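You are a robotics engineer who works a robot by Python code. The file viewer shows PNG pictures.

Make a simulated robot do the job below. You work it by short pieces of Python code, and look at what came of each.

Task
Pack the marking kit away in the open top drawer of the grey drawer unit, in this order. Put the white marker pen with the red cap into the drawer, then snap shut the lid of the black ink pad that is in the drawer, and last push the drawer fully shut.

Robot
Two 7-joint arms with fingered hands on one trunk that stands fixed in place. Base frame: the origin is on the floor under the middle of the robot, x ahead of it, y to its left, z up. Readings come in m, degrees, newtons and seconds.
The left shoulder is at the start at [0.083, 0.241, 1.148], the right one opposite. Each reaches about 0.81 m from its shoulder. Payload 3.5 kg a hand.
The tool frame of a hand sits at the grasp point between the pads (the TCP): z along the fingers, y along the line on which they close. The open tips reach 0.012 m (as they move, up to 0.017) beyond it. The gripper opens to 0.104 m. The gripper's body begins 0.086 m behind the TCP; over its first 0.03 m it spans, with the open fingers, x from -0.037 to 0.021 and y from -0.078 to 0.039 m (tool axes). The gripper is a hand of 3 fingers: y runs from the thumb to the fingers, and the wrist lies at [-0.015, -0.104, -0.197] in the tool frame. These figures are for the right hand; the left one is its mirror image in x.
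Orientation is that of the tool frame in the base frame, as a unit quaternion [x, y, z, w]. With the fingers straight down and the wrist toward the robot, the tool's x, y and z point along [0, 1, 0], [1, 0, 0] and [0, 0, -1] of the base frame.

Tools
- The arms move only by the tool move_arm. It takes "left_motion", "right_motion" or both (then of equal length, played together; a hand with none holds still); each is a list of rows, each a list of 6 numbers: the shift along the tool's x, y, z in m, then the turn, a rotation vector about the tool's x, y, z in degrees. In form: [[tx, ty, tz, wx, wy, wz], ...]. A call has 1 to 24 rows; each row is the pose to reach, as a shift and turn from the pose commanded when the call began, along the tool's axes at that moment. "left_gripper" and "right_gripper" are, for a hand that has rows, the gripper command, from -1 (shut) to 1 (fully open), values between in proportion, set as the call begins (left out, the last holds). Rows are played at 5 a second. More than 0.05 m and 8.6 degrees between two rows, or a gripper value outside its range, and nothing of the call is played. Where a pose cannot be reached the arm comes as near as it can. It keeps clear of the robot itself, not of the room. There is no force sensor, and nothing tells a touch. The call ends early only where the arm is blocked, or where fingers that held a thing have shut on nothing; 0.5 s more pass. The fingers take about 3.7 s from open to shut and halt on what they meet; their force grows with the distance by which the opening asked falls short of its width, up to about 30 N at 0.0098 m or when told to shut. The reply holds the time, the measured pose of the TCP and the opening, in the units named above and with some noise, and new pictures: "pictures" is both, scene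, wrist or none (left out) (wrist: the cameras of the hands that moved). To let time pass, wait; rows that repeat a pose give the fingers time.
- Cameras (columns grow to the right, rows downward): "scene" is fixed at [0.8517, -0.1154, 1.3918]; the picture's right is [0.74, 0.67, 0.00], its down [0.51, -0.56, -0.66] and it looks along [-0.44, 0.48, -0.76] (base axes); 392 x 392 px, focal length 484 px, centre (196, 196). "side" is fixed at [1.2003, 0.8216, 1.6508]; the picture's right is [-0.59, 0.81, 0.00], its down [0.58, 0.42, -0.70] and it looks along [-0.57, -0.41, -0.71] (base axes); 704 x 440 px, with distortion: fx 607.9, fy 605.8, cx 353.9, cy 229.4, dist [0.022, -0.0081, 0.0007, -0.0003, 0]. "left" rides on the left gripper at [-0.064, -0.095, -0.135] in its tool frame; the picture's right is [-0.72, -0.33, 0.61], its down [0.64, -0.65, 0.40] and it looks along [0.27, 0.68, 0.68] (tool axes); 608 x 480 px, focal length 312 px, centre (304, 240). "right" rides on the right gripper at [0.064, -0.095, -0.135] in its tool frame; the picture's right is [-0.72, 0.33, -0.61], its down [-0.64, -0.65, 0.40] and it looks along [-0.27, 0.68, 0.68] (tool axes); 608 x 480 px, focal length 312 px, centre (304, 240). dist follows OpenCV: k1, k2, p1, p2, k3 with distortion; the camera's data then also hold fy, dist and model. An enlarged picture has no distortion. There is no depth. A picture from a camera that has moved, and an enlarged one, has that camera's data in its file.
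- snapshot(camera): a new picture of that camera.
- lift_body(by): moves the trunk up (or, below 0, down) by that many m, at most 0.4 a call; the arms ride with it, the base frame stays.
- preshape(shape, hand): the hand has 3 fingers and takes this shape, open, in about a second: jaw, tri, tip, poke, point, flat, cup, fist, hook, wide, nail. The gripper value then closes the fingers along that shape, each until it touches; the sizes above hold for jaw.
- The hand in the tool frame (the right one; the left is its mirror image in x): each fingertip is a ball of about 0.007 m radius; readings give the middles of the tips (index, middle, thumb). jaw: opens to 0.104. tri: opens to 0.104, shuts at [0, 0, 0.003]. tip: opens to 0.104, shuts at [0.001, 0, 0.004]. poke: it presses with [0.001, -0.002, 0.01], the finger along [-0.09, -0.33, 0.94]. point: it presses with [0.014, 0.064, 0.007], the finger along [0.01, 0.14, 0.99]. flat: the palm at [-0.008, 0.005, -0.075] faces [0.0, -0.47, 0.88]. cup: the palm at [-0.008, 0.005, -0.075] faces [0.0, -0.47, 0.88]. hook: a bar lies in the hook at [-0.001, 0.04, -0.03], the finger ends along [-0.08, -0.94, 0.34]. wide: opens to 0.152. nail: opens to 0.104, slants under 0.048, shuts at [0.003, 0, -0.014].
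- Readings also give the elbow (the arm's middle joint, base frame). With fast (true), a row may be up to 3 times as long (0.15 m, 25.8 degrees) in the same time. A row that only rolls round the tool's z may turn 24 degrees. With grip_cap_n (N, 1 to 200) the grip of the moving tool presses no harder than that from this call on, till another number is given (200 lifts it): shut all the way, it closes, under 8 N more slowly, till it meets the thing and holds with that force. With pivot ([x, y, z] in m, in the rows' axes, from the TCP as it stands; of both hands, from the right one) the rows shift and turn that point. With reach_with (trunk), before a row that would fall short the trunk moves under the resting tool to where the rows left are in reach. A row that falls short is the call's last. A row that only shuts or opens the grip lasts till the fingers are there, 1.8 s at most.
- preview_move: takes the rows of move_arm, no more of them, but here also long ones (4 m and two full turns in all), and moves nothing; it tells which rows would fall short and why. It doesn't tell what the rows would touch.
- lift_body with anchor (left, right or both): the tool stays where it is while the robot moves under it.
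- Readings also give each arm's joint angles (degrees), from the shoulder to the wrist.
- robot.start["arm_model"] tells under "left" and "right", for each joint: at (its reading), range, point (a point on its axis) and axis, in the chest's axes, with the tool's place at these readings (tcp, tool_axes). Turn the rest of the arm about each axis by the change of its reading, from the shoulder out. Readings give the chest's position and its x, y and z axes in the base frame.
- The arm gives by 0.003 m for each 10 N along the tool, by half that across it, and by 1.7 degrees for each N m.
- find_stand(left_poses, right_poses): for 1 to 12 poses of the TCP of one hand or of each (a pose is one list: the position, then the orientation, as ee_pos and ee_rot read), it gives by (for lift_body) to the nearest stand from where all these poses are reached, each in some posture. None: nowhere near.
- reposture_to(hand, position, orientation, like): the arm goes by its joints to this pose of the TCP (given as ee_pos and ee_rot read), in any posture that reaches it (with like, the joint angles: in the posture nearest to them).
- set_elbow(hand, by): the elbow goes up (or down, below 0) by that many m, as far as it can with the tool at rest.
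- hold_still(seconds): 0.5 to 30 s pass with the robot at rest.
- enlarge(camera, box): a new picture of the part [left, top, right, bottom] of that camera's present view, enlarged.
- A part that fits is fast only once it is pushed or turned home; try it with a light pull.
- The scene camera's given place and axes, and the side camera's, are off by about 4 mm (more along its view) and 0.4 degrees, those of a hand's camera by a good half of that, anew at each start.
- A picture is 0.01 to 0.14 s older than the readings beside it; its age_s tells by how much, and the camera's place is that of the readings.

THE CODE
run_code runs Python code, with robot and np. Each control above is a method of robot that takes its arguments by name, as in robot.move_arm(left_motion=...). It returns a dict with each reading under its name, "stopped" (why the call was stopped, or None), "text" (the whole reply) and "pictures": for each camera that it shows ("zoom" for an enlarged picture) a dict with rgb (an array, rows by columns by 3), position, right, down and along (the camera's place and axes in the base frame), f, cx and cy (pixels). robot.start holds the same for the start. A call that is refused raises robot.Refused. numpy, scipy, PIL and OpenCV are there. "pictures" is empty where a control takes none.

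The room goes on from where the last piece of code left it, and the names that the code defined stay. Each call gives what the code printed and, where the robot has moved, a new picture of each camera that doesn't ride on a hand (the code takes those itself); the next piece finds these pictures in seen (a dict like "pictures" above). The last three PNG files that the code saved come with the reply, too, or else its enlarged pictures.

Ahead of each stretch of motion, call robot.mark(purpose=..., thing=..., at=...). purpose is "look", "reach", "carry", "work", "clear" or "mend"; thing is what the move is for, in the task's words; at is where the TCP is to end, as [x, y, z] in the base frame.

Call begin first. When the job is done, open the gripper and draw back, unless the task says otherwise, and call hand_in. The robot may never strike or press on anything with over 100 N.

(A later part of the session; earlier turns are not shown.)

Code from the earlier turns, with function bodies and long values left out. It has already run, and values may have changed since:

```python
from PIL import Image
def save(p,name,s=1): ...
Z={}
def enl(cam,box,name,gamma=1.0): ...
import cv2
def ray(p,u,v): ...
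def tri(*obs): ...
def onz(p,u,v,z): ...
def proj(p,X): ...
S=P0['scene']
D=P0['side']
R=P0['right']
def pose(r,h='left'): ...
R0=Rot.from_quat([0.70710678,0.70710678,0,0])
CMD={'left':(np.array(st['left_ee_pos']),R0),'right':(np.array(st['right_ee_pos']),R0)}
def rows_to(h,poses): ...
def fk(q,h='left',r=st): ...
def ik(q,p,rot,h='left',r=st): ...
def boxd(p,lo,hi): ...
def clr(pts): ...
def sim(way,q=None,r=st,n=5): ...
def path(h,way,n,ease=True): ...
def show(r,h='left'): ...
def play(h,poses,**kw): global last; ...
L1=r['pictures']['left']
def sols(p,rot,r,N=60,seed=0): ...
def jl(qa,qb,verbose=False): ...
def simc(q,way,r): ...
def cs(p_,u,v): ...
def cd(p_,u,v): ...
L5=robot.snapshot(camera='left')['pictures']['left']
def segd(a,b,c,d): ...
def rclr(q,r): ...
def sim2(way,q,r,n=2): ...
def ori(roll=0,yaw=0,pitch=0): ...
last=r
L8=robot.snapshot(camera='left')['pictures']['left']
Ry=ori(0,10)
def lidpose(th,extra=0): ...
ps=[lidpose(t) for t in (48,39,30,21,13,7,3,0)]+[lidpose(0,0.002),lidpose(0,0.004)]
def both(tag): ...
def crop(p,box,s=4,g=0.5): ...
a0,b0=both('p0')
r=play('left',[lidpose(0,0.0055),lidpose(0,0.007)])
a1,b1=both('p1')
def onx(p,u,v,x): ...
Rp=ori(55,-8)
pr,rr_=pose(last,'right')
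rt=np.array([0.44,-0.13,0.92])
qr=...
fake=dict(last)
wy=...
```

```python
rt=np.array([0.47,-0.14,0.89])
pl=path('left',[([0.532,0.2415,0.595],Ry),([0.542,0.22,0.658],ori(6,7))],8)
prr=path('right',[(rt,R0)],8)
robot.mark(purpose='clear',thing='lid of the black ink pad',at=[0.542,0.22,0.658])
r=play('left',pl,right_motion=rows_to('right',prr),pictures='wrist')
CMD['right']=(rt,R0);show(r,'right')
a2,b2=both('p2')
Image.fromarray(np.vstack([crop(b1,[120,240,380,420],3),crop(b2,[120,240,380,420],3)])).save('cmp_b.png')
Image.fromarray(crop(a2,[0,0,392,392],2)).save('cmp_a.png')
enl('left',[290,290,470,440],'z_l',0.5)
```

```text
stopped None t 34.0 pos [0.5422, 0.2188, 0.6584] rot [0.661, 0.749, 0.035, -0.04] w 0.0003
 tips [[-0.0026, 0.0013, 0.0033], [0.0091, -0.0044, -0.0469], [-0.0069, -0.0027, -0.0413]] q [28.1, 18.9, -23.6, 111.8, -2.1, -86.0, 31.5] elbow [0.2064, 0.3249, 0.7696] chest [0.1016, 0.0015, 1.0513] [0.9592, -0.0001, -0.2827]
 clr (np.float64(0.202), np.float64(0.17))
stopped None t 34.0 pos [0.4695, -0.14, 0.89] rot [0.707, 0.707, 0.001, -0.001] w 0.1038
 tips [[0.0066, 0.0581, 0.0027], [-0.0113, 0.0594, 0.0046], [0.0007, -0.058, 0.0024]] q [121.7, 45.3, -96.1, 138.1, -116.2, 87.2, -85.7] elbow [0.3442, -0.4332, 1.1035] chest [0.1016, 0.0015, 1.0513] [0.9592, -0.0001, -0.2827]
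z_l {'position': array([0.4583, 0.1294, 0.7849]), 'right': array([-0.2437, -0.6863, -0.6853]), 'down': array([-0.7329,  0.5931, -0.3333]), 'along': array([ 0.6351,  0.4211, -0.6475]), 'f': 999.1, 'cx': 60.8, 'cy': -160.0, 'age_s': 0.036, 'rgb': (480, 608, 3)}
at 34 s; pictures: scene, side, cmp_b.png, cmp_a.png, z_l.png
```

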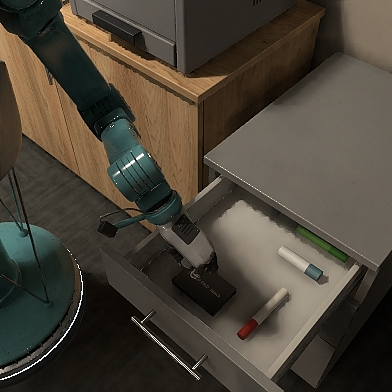

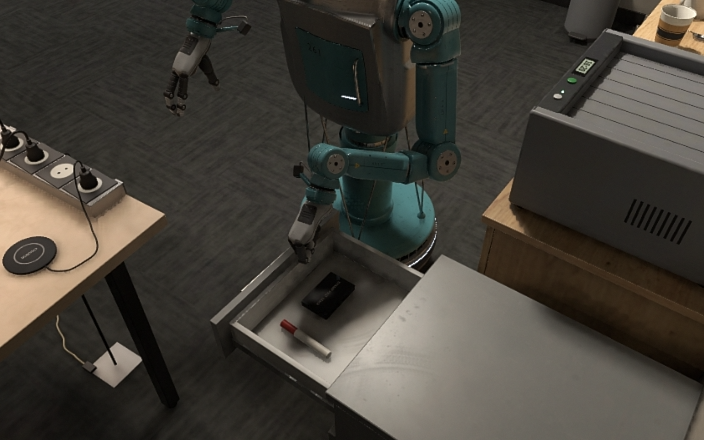

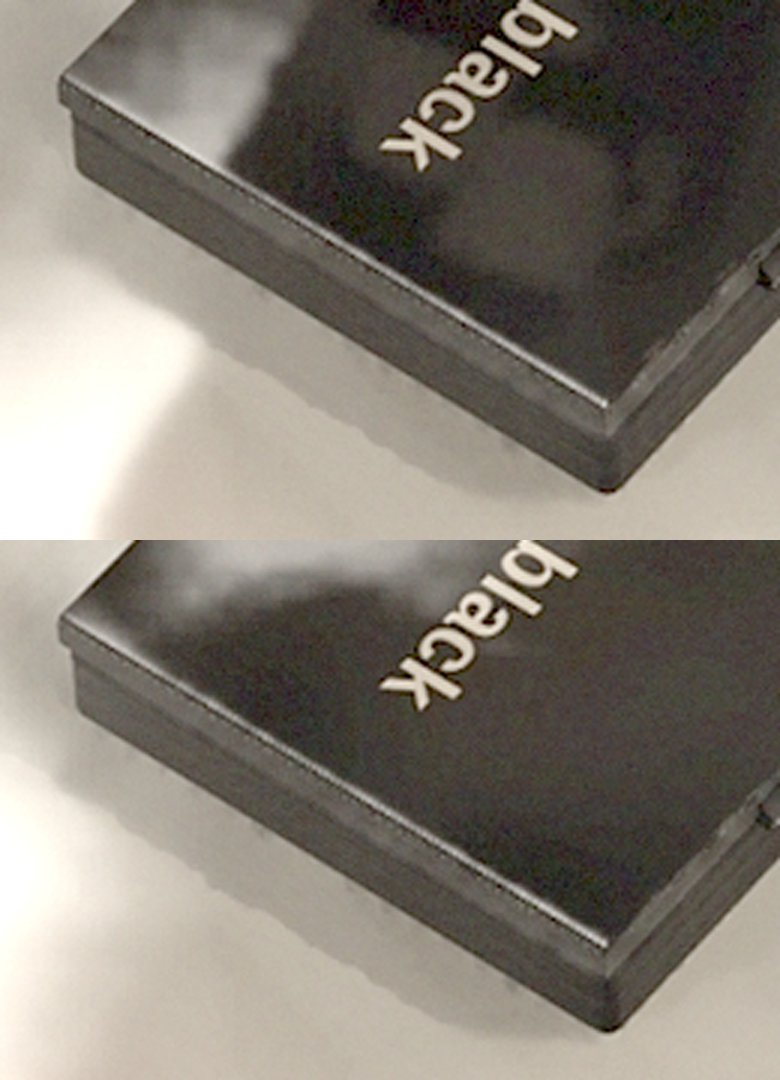

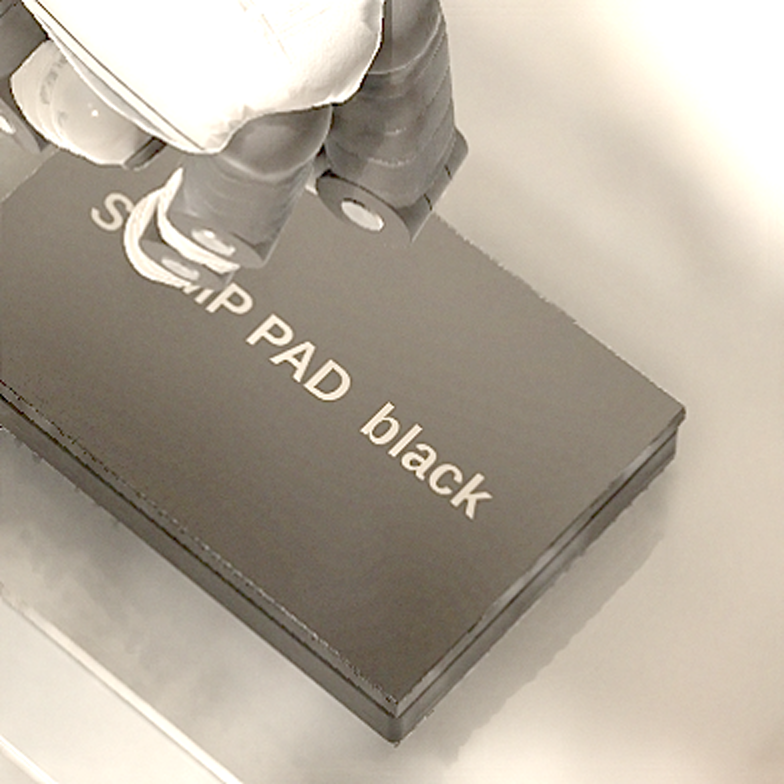

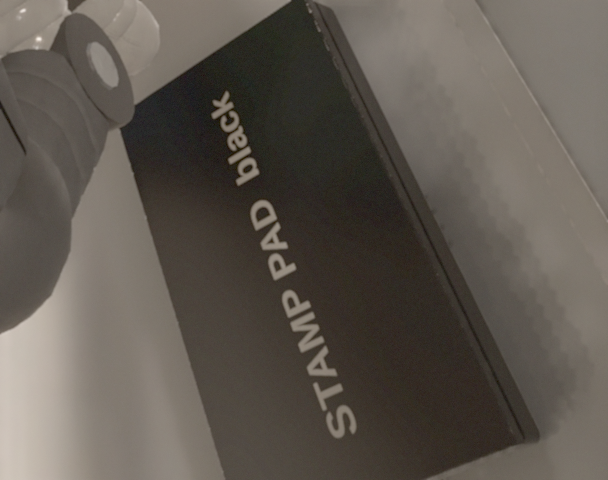

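```python
robot.mark(purpose='reach',thing='top drawer of the grey drawer unit',at=[0.57,0.132,0.607])
pl=path('left',[([0.56,0.15,0.664],ori(30,0)),([0.568,0.124,0.642],ori(46,-5)),([0.57,0.132,0.607],Rp)],10)
r=play('left',pl,pictures='wrist')
L12=r['pictures']['left'];save(L12,'l12.png',2)
enl('scene',[90,230,250,390],'z_a',0.7);enl('side',[200,200,380,330],'z_b',0.7)
```

```text
stopped None t 36.4 pos [0.5702, 0.1313, 0.606] rot [0.669, 0.583, 0.35, -0.301] w 0.0003
 tips [[-0.0026, 0.0013, 0.0033], [0.0091, -0.0044, -0.0469], [-0.0069, -0.0027, -0.0413]] q [44.5, -1.0, -60.0, 67.7, -38.9, -90.5, 30.0] elbow [0.2749, 0.2115, 0.788] chest [0.1016, 0.0014, 1.0513] [0.9592, 0.0, -0.2827]
 clr (np.float64(0.293), np.float64(0.288))
z_a {'position': array([ 0.8517, -0.1154,  1.3918]), 'right': array([0.739 , 0.6737, 0.    ]), 'down': array([ 0.5087, -0.558 , -0.6556]), 'along': array([-0.4417,  0.4845, -0.7551]), 'f': 1185.0, 'cx': 259.7, 'cy': -83.3, 'age_s': 0.041, 'rgb': (392, 392, 3)}
z_b {'position': array([1.2003, 0.8216, 1.6508]), 'right': array([-0.5868,  0.8098,  0.    ]), 'down': array([ 0.5756,  0.4171, -0.7033]), 'along': array([-0.5695, -0.4127, -0.7109]), 'f': 2058.7, 'cx': 567.9, 'cy': 99.8, 'age_s': 0.052, 'rgb': (442, 704, 3)}
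at 36 s; pictures: scene, side, l12.png, z_a.png, z_b.png
```

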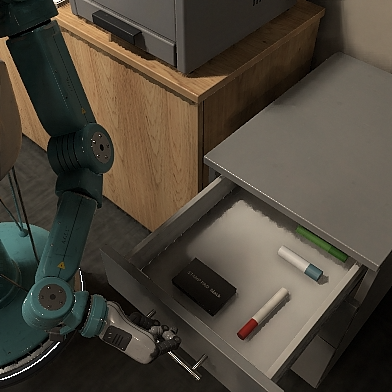

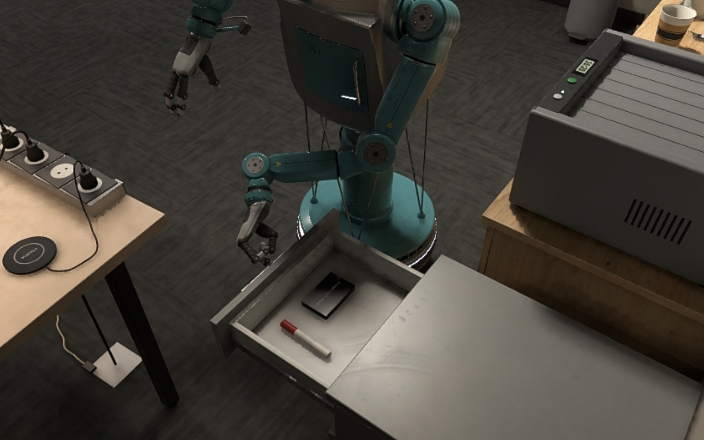

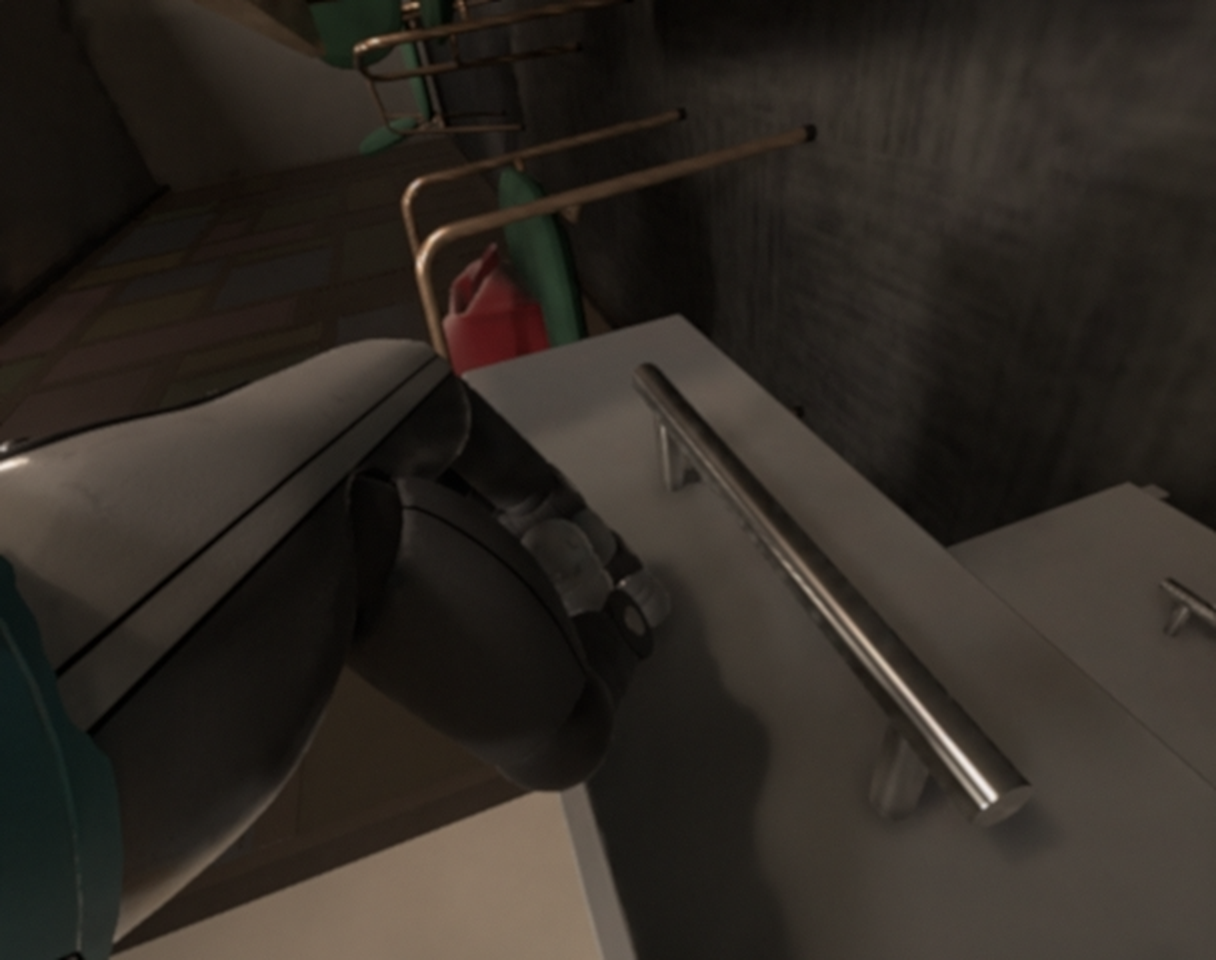

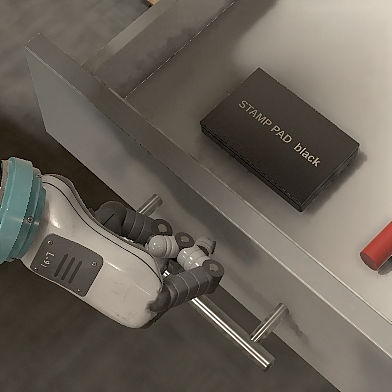

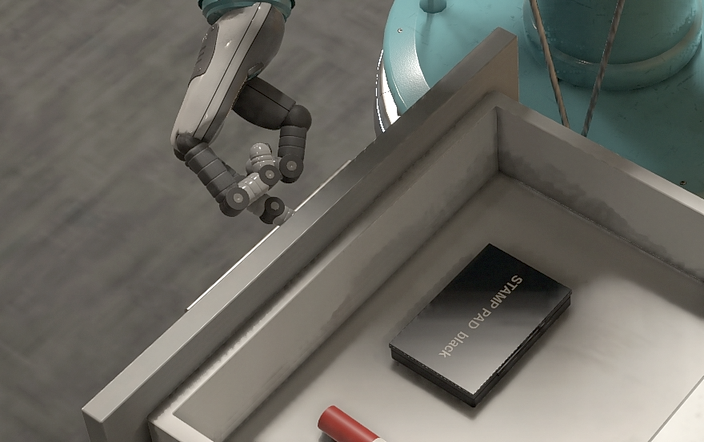

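```python
def push(y1,n):
    y0=CMD['left'][0][1]
    return [(np.array([0.57,y0+(y1-y0)*(0.5-0.5*np.cos(np.pi*t)),0.607]),Rp) for t in np.linspace(0,1,n+1)[1:]]
robot.mark(purpose='work',thing='top drawer of the grey drawer unit',at=[0.57,0.446,0.607])
r=play('left',push(0.25,20),pictures='wrist')
L13=r['pictures']['left'];save(L13,'l13.png',2)
enl('scene',[130,140,380,390],'z_a',0.7);enl('side',[220,210,450,400],'z_b',0.7)
```

```text
stopped None t 40.9 pos [0.5719, 0.2464, 0.6066] rot [0.671, 0.581, 0.35, -0.3] w 0.0003
 tips [[-0.0041, -0.0078, -0.0011], [0.0091, -0.0044, -0.0469], [-0.0069, -0.0027, -0.0413]] q [40.2, 17.6, -55.6, 84.2, -33.7, -85.9, 26.8] elbow [0.2541, 0.3125, 0.7847] chest [0.1017, 0.0012, 1.0512] [0.9592, 0.0001, -0.2828]
 clr (np.float64(0.222), np.float64(0.19))
z_a {'position': array([ 0.8517, -0.1154,  1.3918]), 'right': array([0.739 , 0.6737, 0.    ]), 'down': array([ 0.5087, -0.558 , -0.6556]), 'along': array([-0.4417,  0.4845, -0.7551]), 'f': 758.4, 'cx': 103.5, 'cy': 87.8, 'age_s': 0.041, 'rgb': (392, 392, 3)}
z_b {'position': array([1.2003, 0.8216, 1.6508]), 'right': array([-0.5868,  0.8098,  0.    ]), 'down': array([ 0.5756,  0.4171, -0.7033]), 'along': array([-0.5695, -0.4127, -0.7109]), 'f': 1411.0, 'cx': 395.7, 'cy': 45.2, 'age_s': 0.039, 'rgb': (442, 704, 3)}
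at 41 s; pictures: scene, side, l13.png, z_a.png, z_b.png
```

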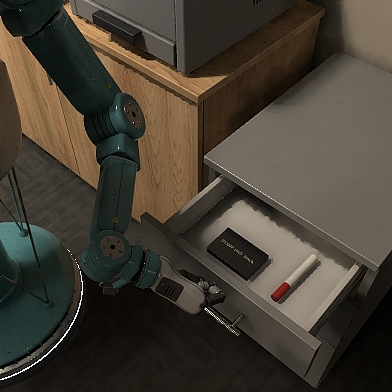

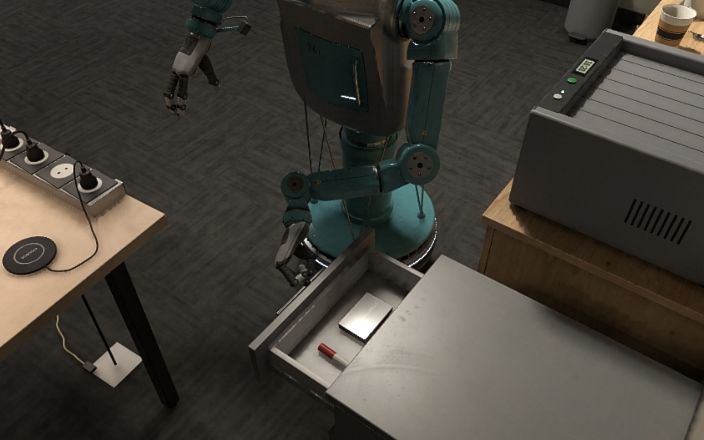

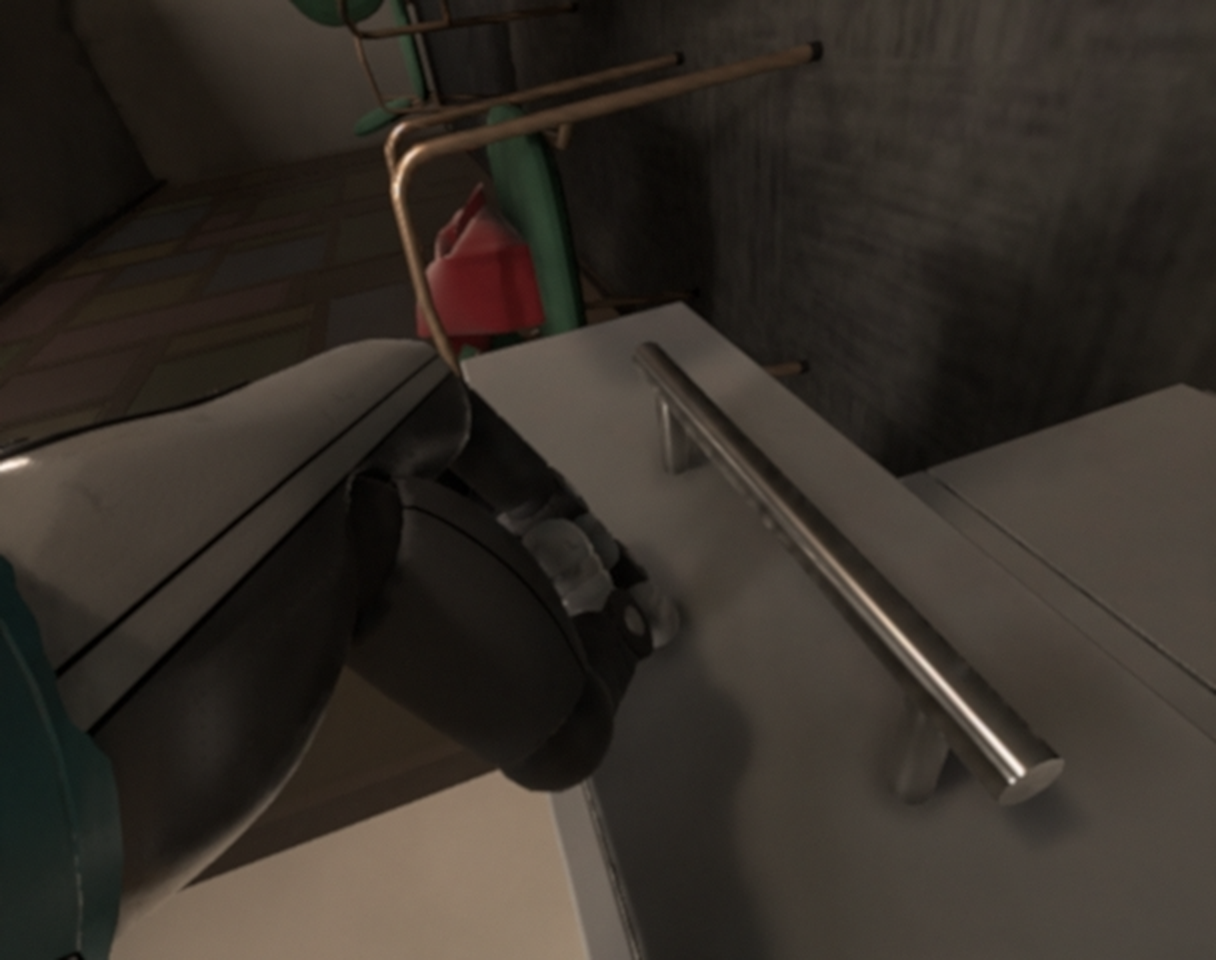

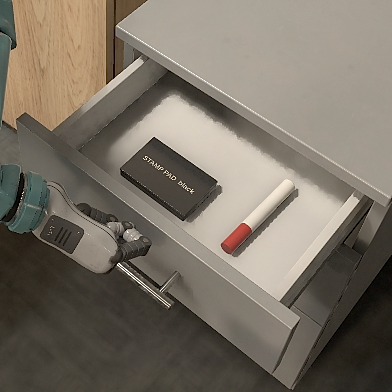

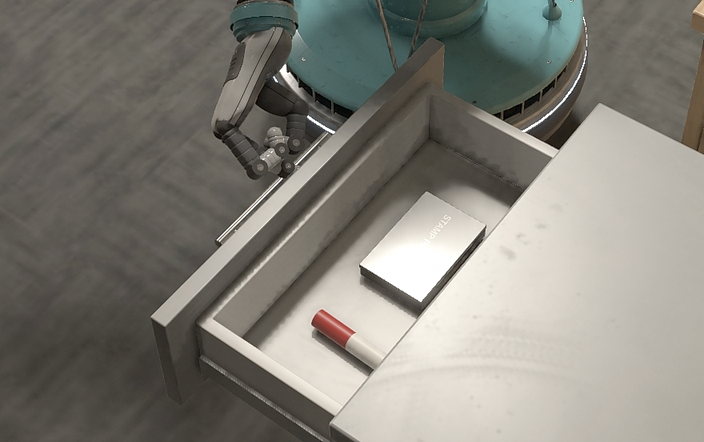

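```python
c=tri(cd(Z['z_b'],151,318),cs(Z['z_a'],292,327));print(c)
yf=c[0][1]
y1=0.25+(0.451-yf);print(y1)
assert 0.44<y1<0.46
sim2([([0.57,y1,0.607],Rp)],last['left_joint angles'],last)
robot.mark(purpose='work',thing='top drawer of the grey drawer unit',at=[0.57,float(y1),0.607])
r=play('left',push(y1,24),pictures='wrist')
L14=r['pictures']['left'];save(L14,'l14.png',2)
enl('scene',[300,230,392,340],'z_a',0.6);enl('side',[295,365,385,435],'z_b',0.6)
```

```text
(array([0.7784, 0.2579, 0.6367]), [0.001, 0.001])
0.4431
[0.571 0.346 0.607] el [0.233 0.379 0.8  ] [0.152, 0.127] R 0.383 [ 37.  31. -51.  90. -28. -78.  27.]
[0.57  0.443 0.607] el [0.214 0.431 0.828] [0.1, 0.096] R 0.407 [ 35.  43. -47.  89. -22. -67.  29.]
stopped None t 46.7 pos [0.5705, 0.4401, 0.6071] rot [0.671, 0.581, 0.349, -0.3] w 0.0003
 tips [[-0.0027, -0.0035, 0.0014], [0.0091, -0.0044, -0.0469], [-0.0069, -0.0027, -0.0413]] q [35.0, 43.0, -47.5, 89.0, -22.3, -67.3, 29.9] elbow [0.2135, 0.4317, 0.8311] chest [0.1016, 0.0011, 1.0507] [0.9591, 0.0001, -0.2832]
 clr (np.float64(0.099), np.float64(0.096))
z_a {'position': array([ 0.8517, -0.1154,  1.3918]), 'right': array([0.739 , 0.6737, 0.    ]), 'down': array([ 0.5087, -0.558 , -0.6556]), 'along': array([-0.4417,  0.4845, -0.7551]), 'f': 1723.7, 'cx': -306.5, 'cy': -121.2, 'age_s': 0.037, 'rgb': (392, 392, 3)}
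z_b {'position': array([1.2003, 0.8216, 1.6508]), 'right': array([-0.5868,  0.8098,  0.    ]), 'down': array([ 0.5756,  0.4171, -0.7033]), 'along': array([-0.5695, -0.4127, -0.7109]), 'f': 3842.3, 'cx': 439.3, 'cy': -858.5, 'age_s': 0.035, 'rgb': (442, 704, 3)}
at 47 s; pictures: scene, side, l14.png, z_a.png, z_b.png
```

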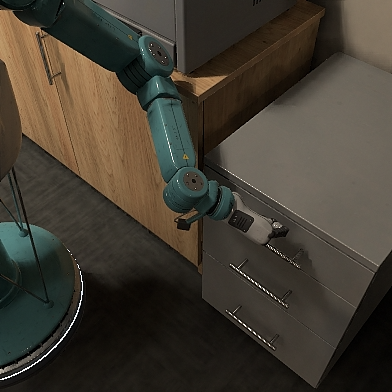

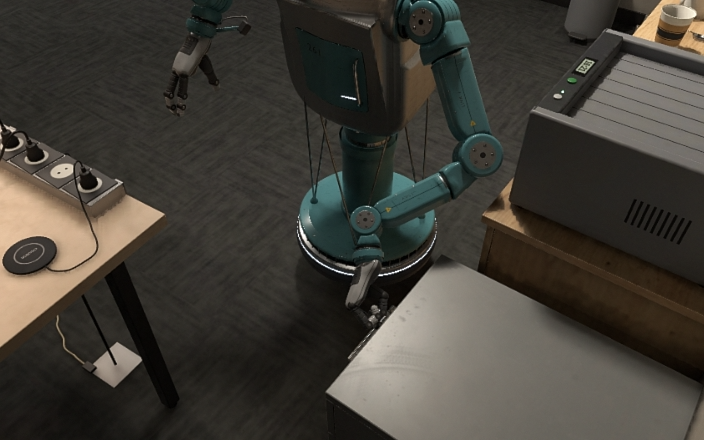

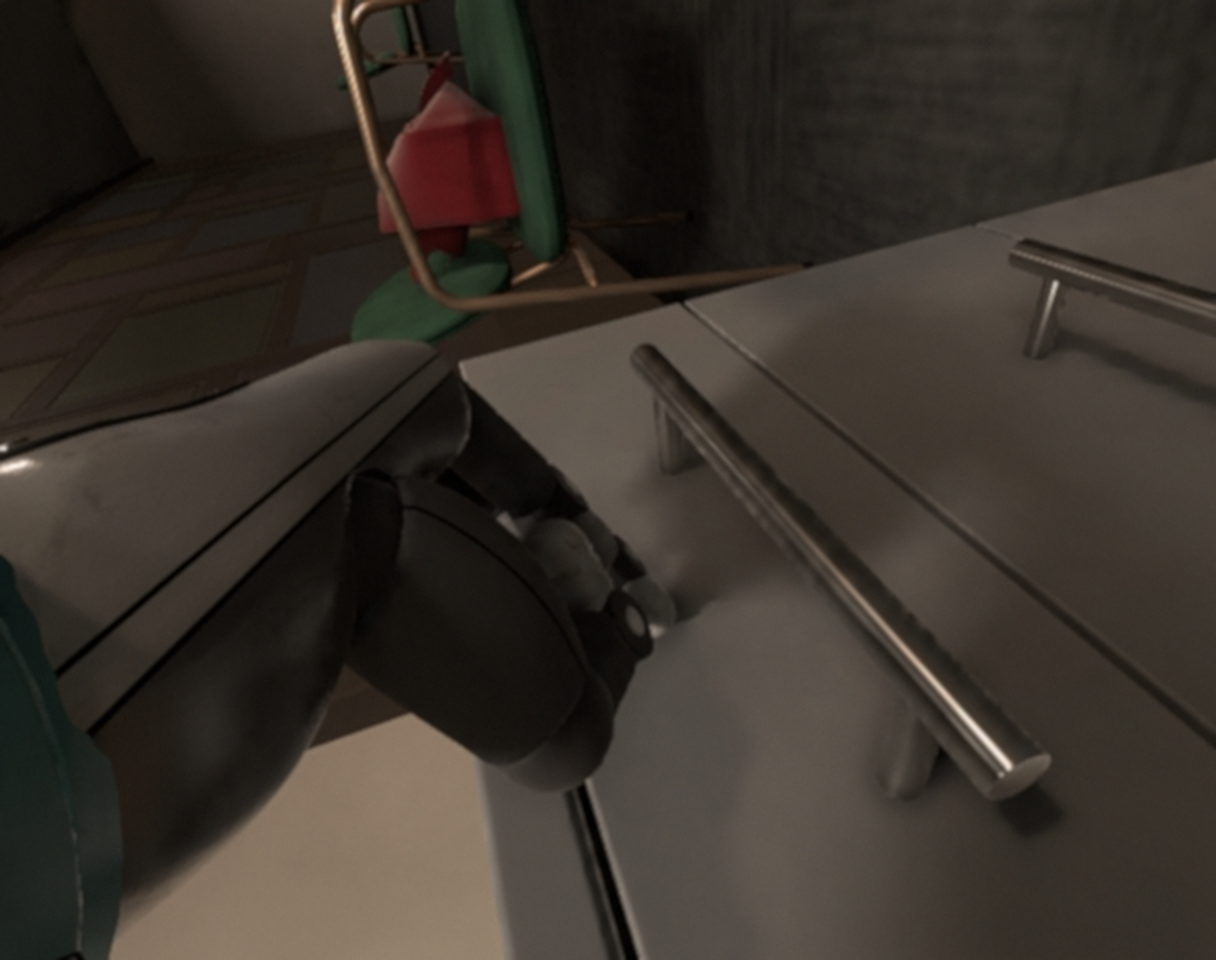

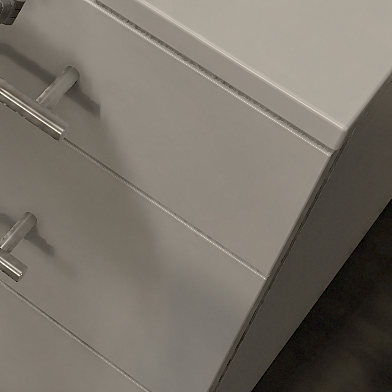

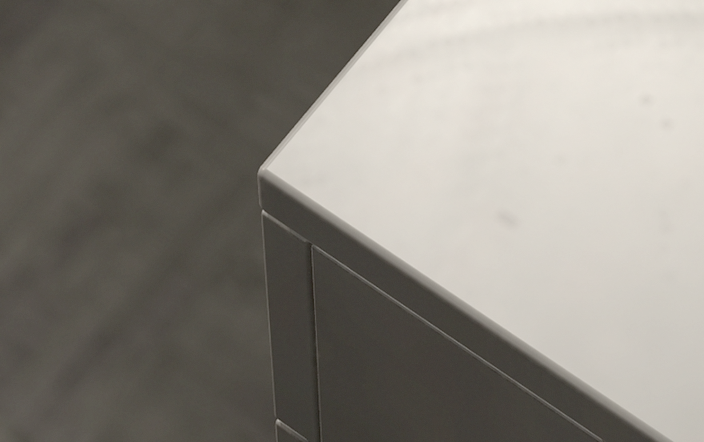

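```python
zb_before=Z['z_b']
w=[([0.567,0.405,0.622],Rp),([0.55,0.30,0.70],ori(35,-3))]
sim2(w,last['left_joint angles'],last)
robot.mark(purpose='clear',thing='top drawer of the grey drawer unit',at=[0.55,0.30,0.70])
r=play('left',path('left',w,7))
r=robot.preshape(shape='jaw',hand='left');last=r;show(r)
enl('scene',[190,140,392,392],'z_a',0.6);enl('side',[295,370,385,440],'z_b',0.6)
```

```text
[0.568 0.423 0.614] el [0.216 0.427 0.825] [0.104, 0.097] R 0.407 [ 35.  42. -48.  92. -22. -71.  29.]
[0.567 0.405 0.622] el [0.219 0.42  0.821] [0.111, 0.1] R 0.407 [ 36.  40. -48.  94. -23. -74.  27.]
[0.558 0.353 0.661] el [0.227 0.414 0.82 ] [0.117, 0.104] R 0.382 [ 37.  39. -44. 105. -14. -84.  24.]
[0.55 0.3  0.7 ] el [0.243 0.395 0.815] [0.137, 0.117] R 0.326 [ 40.  34. -40. 114.  -6. -95.  24.]
stopped None t 49.1 pos [0.5504, 0.2962, 0.7005] rot [0.691, 0.657, 0.219, -0.205] w 0.0003
 tips [[-0.0018, 0.0013, 0.0027], [0.0091, -0.0044, -0.0469], [-0.0069, -0.0027, -0.0413]] q [39.4, 33.9, -40.3, 113.8, -6.8, -94.8, 23.8] elbow [0.2466, 0.3931, 0.8147] chest [0.1023, 0.0002, 1.0513] [0.9589, 0.0, -0.2838]
 clr (np.float64(0.138), np.float64(0.119))
stopped None t 50.0 pos [0.5503, 0.2963, 0.7004] rot [0.691, 0.656, 0.22, -0.208] w 0.0971
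 tips [[-0.0057, 0.056, 0.0044], [0.0106, 0.0534, 0.0046], [-0.0011, -0.0567, 0.0016]] q [39.5, 33.9, -40.4, 113.8, -6.9, -94.9, 23.8] elbow [0.2466, 0.3931, 0.8147] chest [0.1022, 0.0002, 1.0513] [0.9589, 0.0, -0.2836]
 clr (np.float64(0.139), np.float64(0.119))
z_a {'position': array([ 0.8517, -0.1154,  1.3918]), 'right': array([0.739 , 0.6737, 0.    ]), 'down': array([ 0.5087, -0.558 , -0.6556]), 'along': array([-0.4417,  0.4845, -0.7551]), 'f': 752.4, 'cx': 87.1, 'cy': 87.1, 'age_s': 0.021, 'rgb': (392, 392, 3)}
z_b {'position': array([1.2003, 0.8216, 1.6508]), 'right': array([-0.5868,  0.8098,  0.    ]), 'down': array([ 0.5756,  0.4171, -0.7033]), 'along': array([-0.5695, -0.4127, -0.7109]), 'f': 3847.0, 'cx': 439.5, 'cy': -891.2, 'age_s': 0.029, 'rgb': (442, 704, 3)}
at 50 s; pictures: scene, side, z_a.png, z_b.png
```

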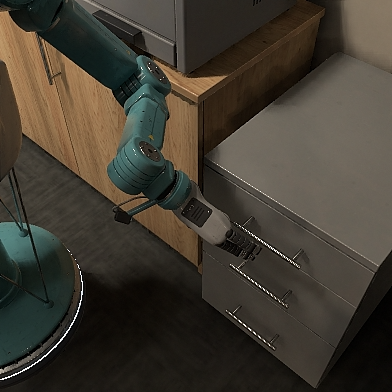

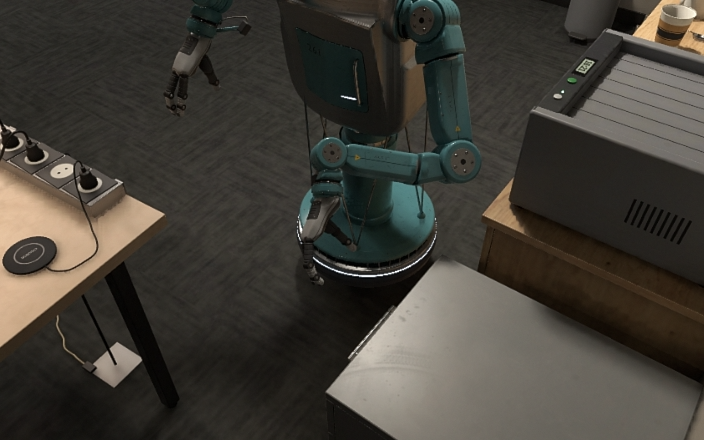

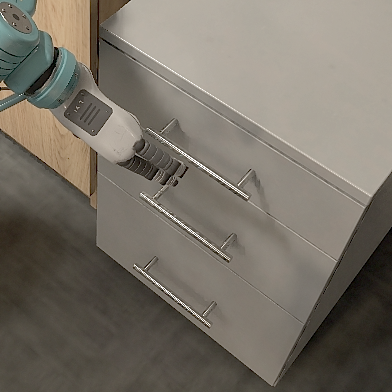

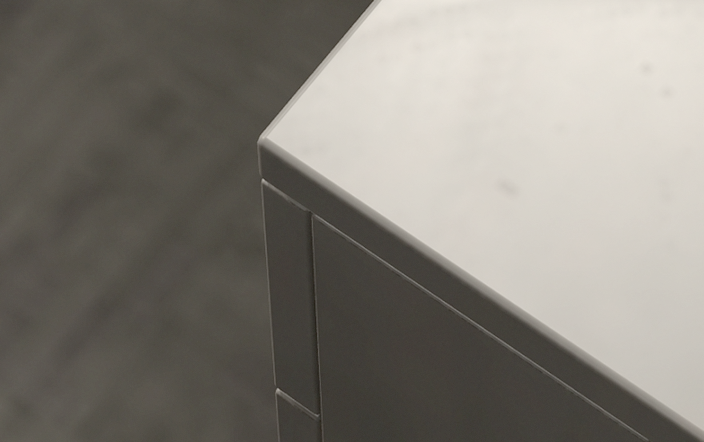

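Request:
hand_in()

```text
Handed in.
```

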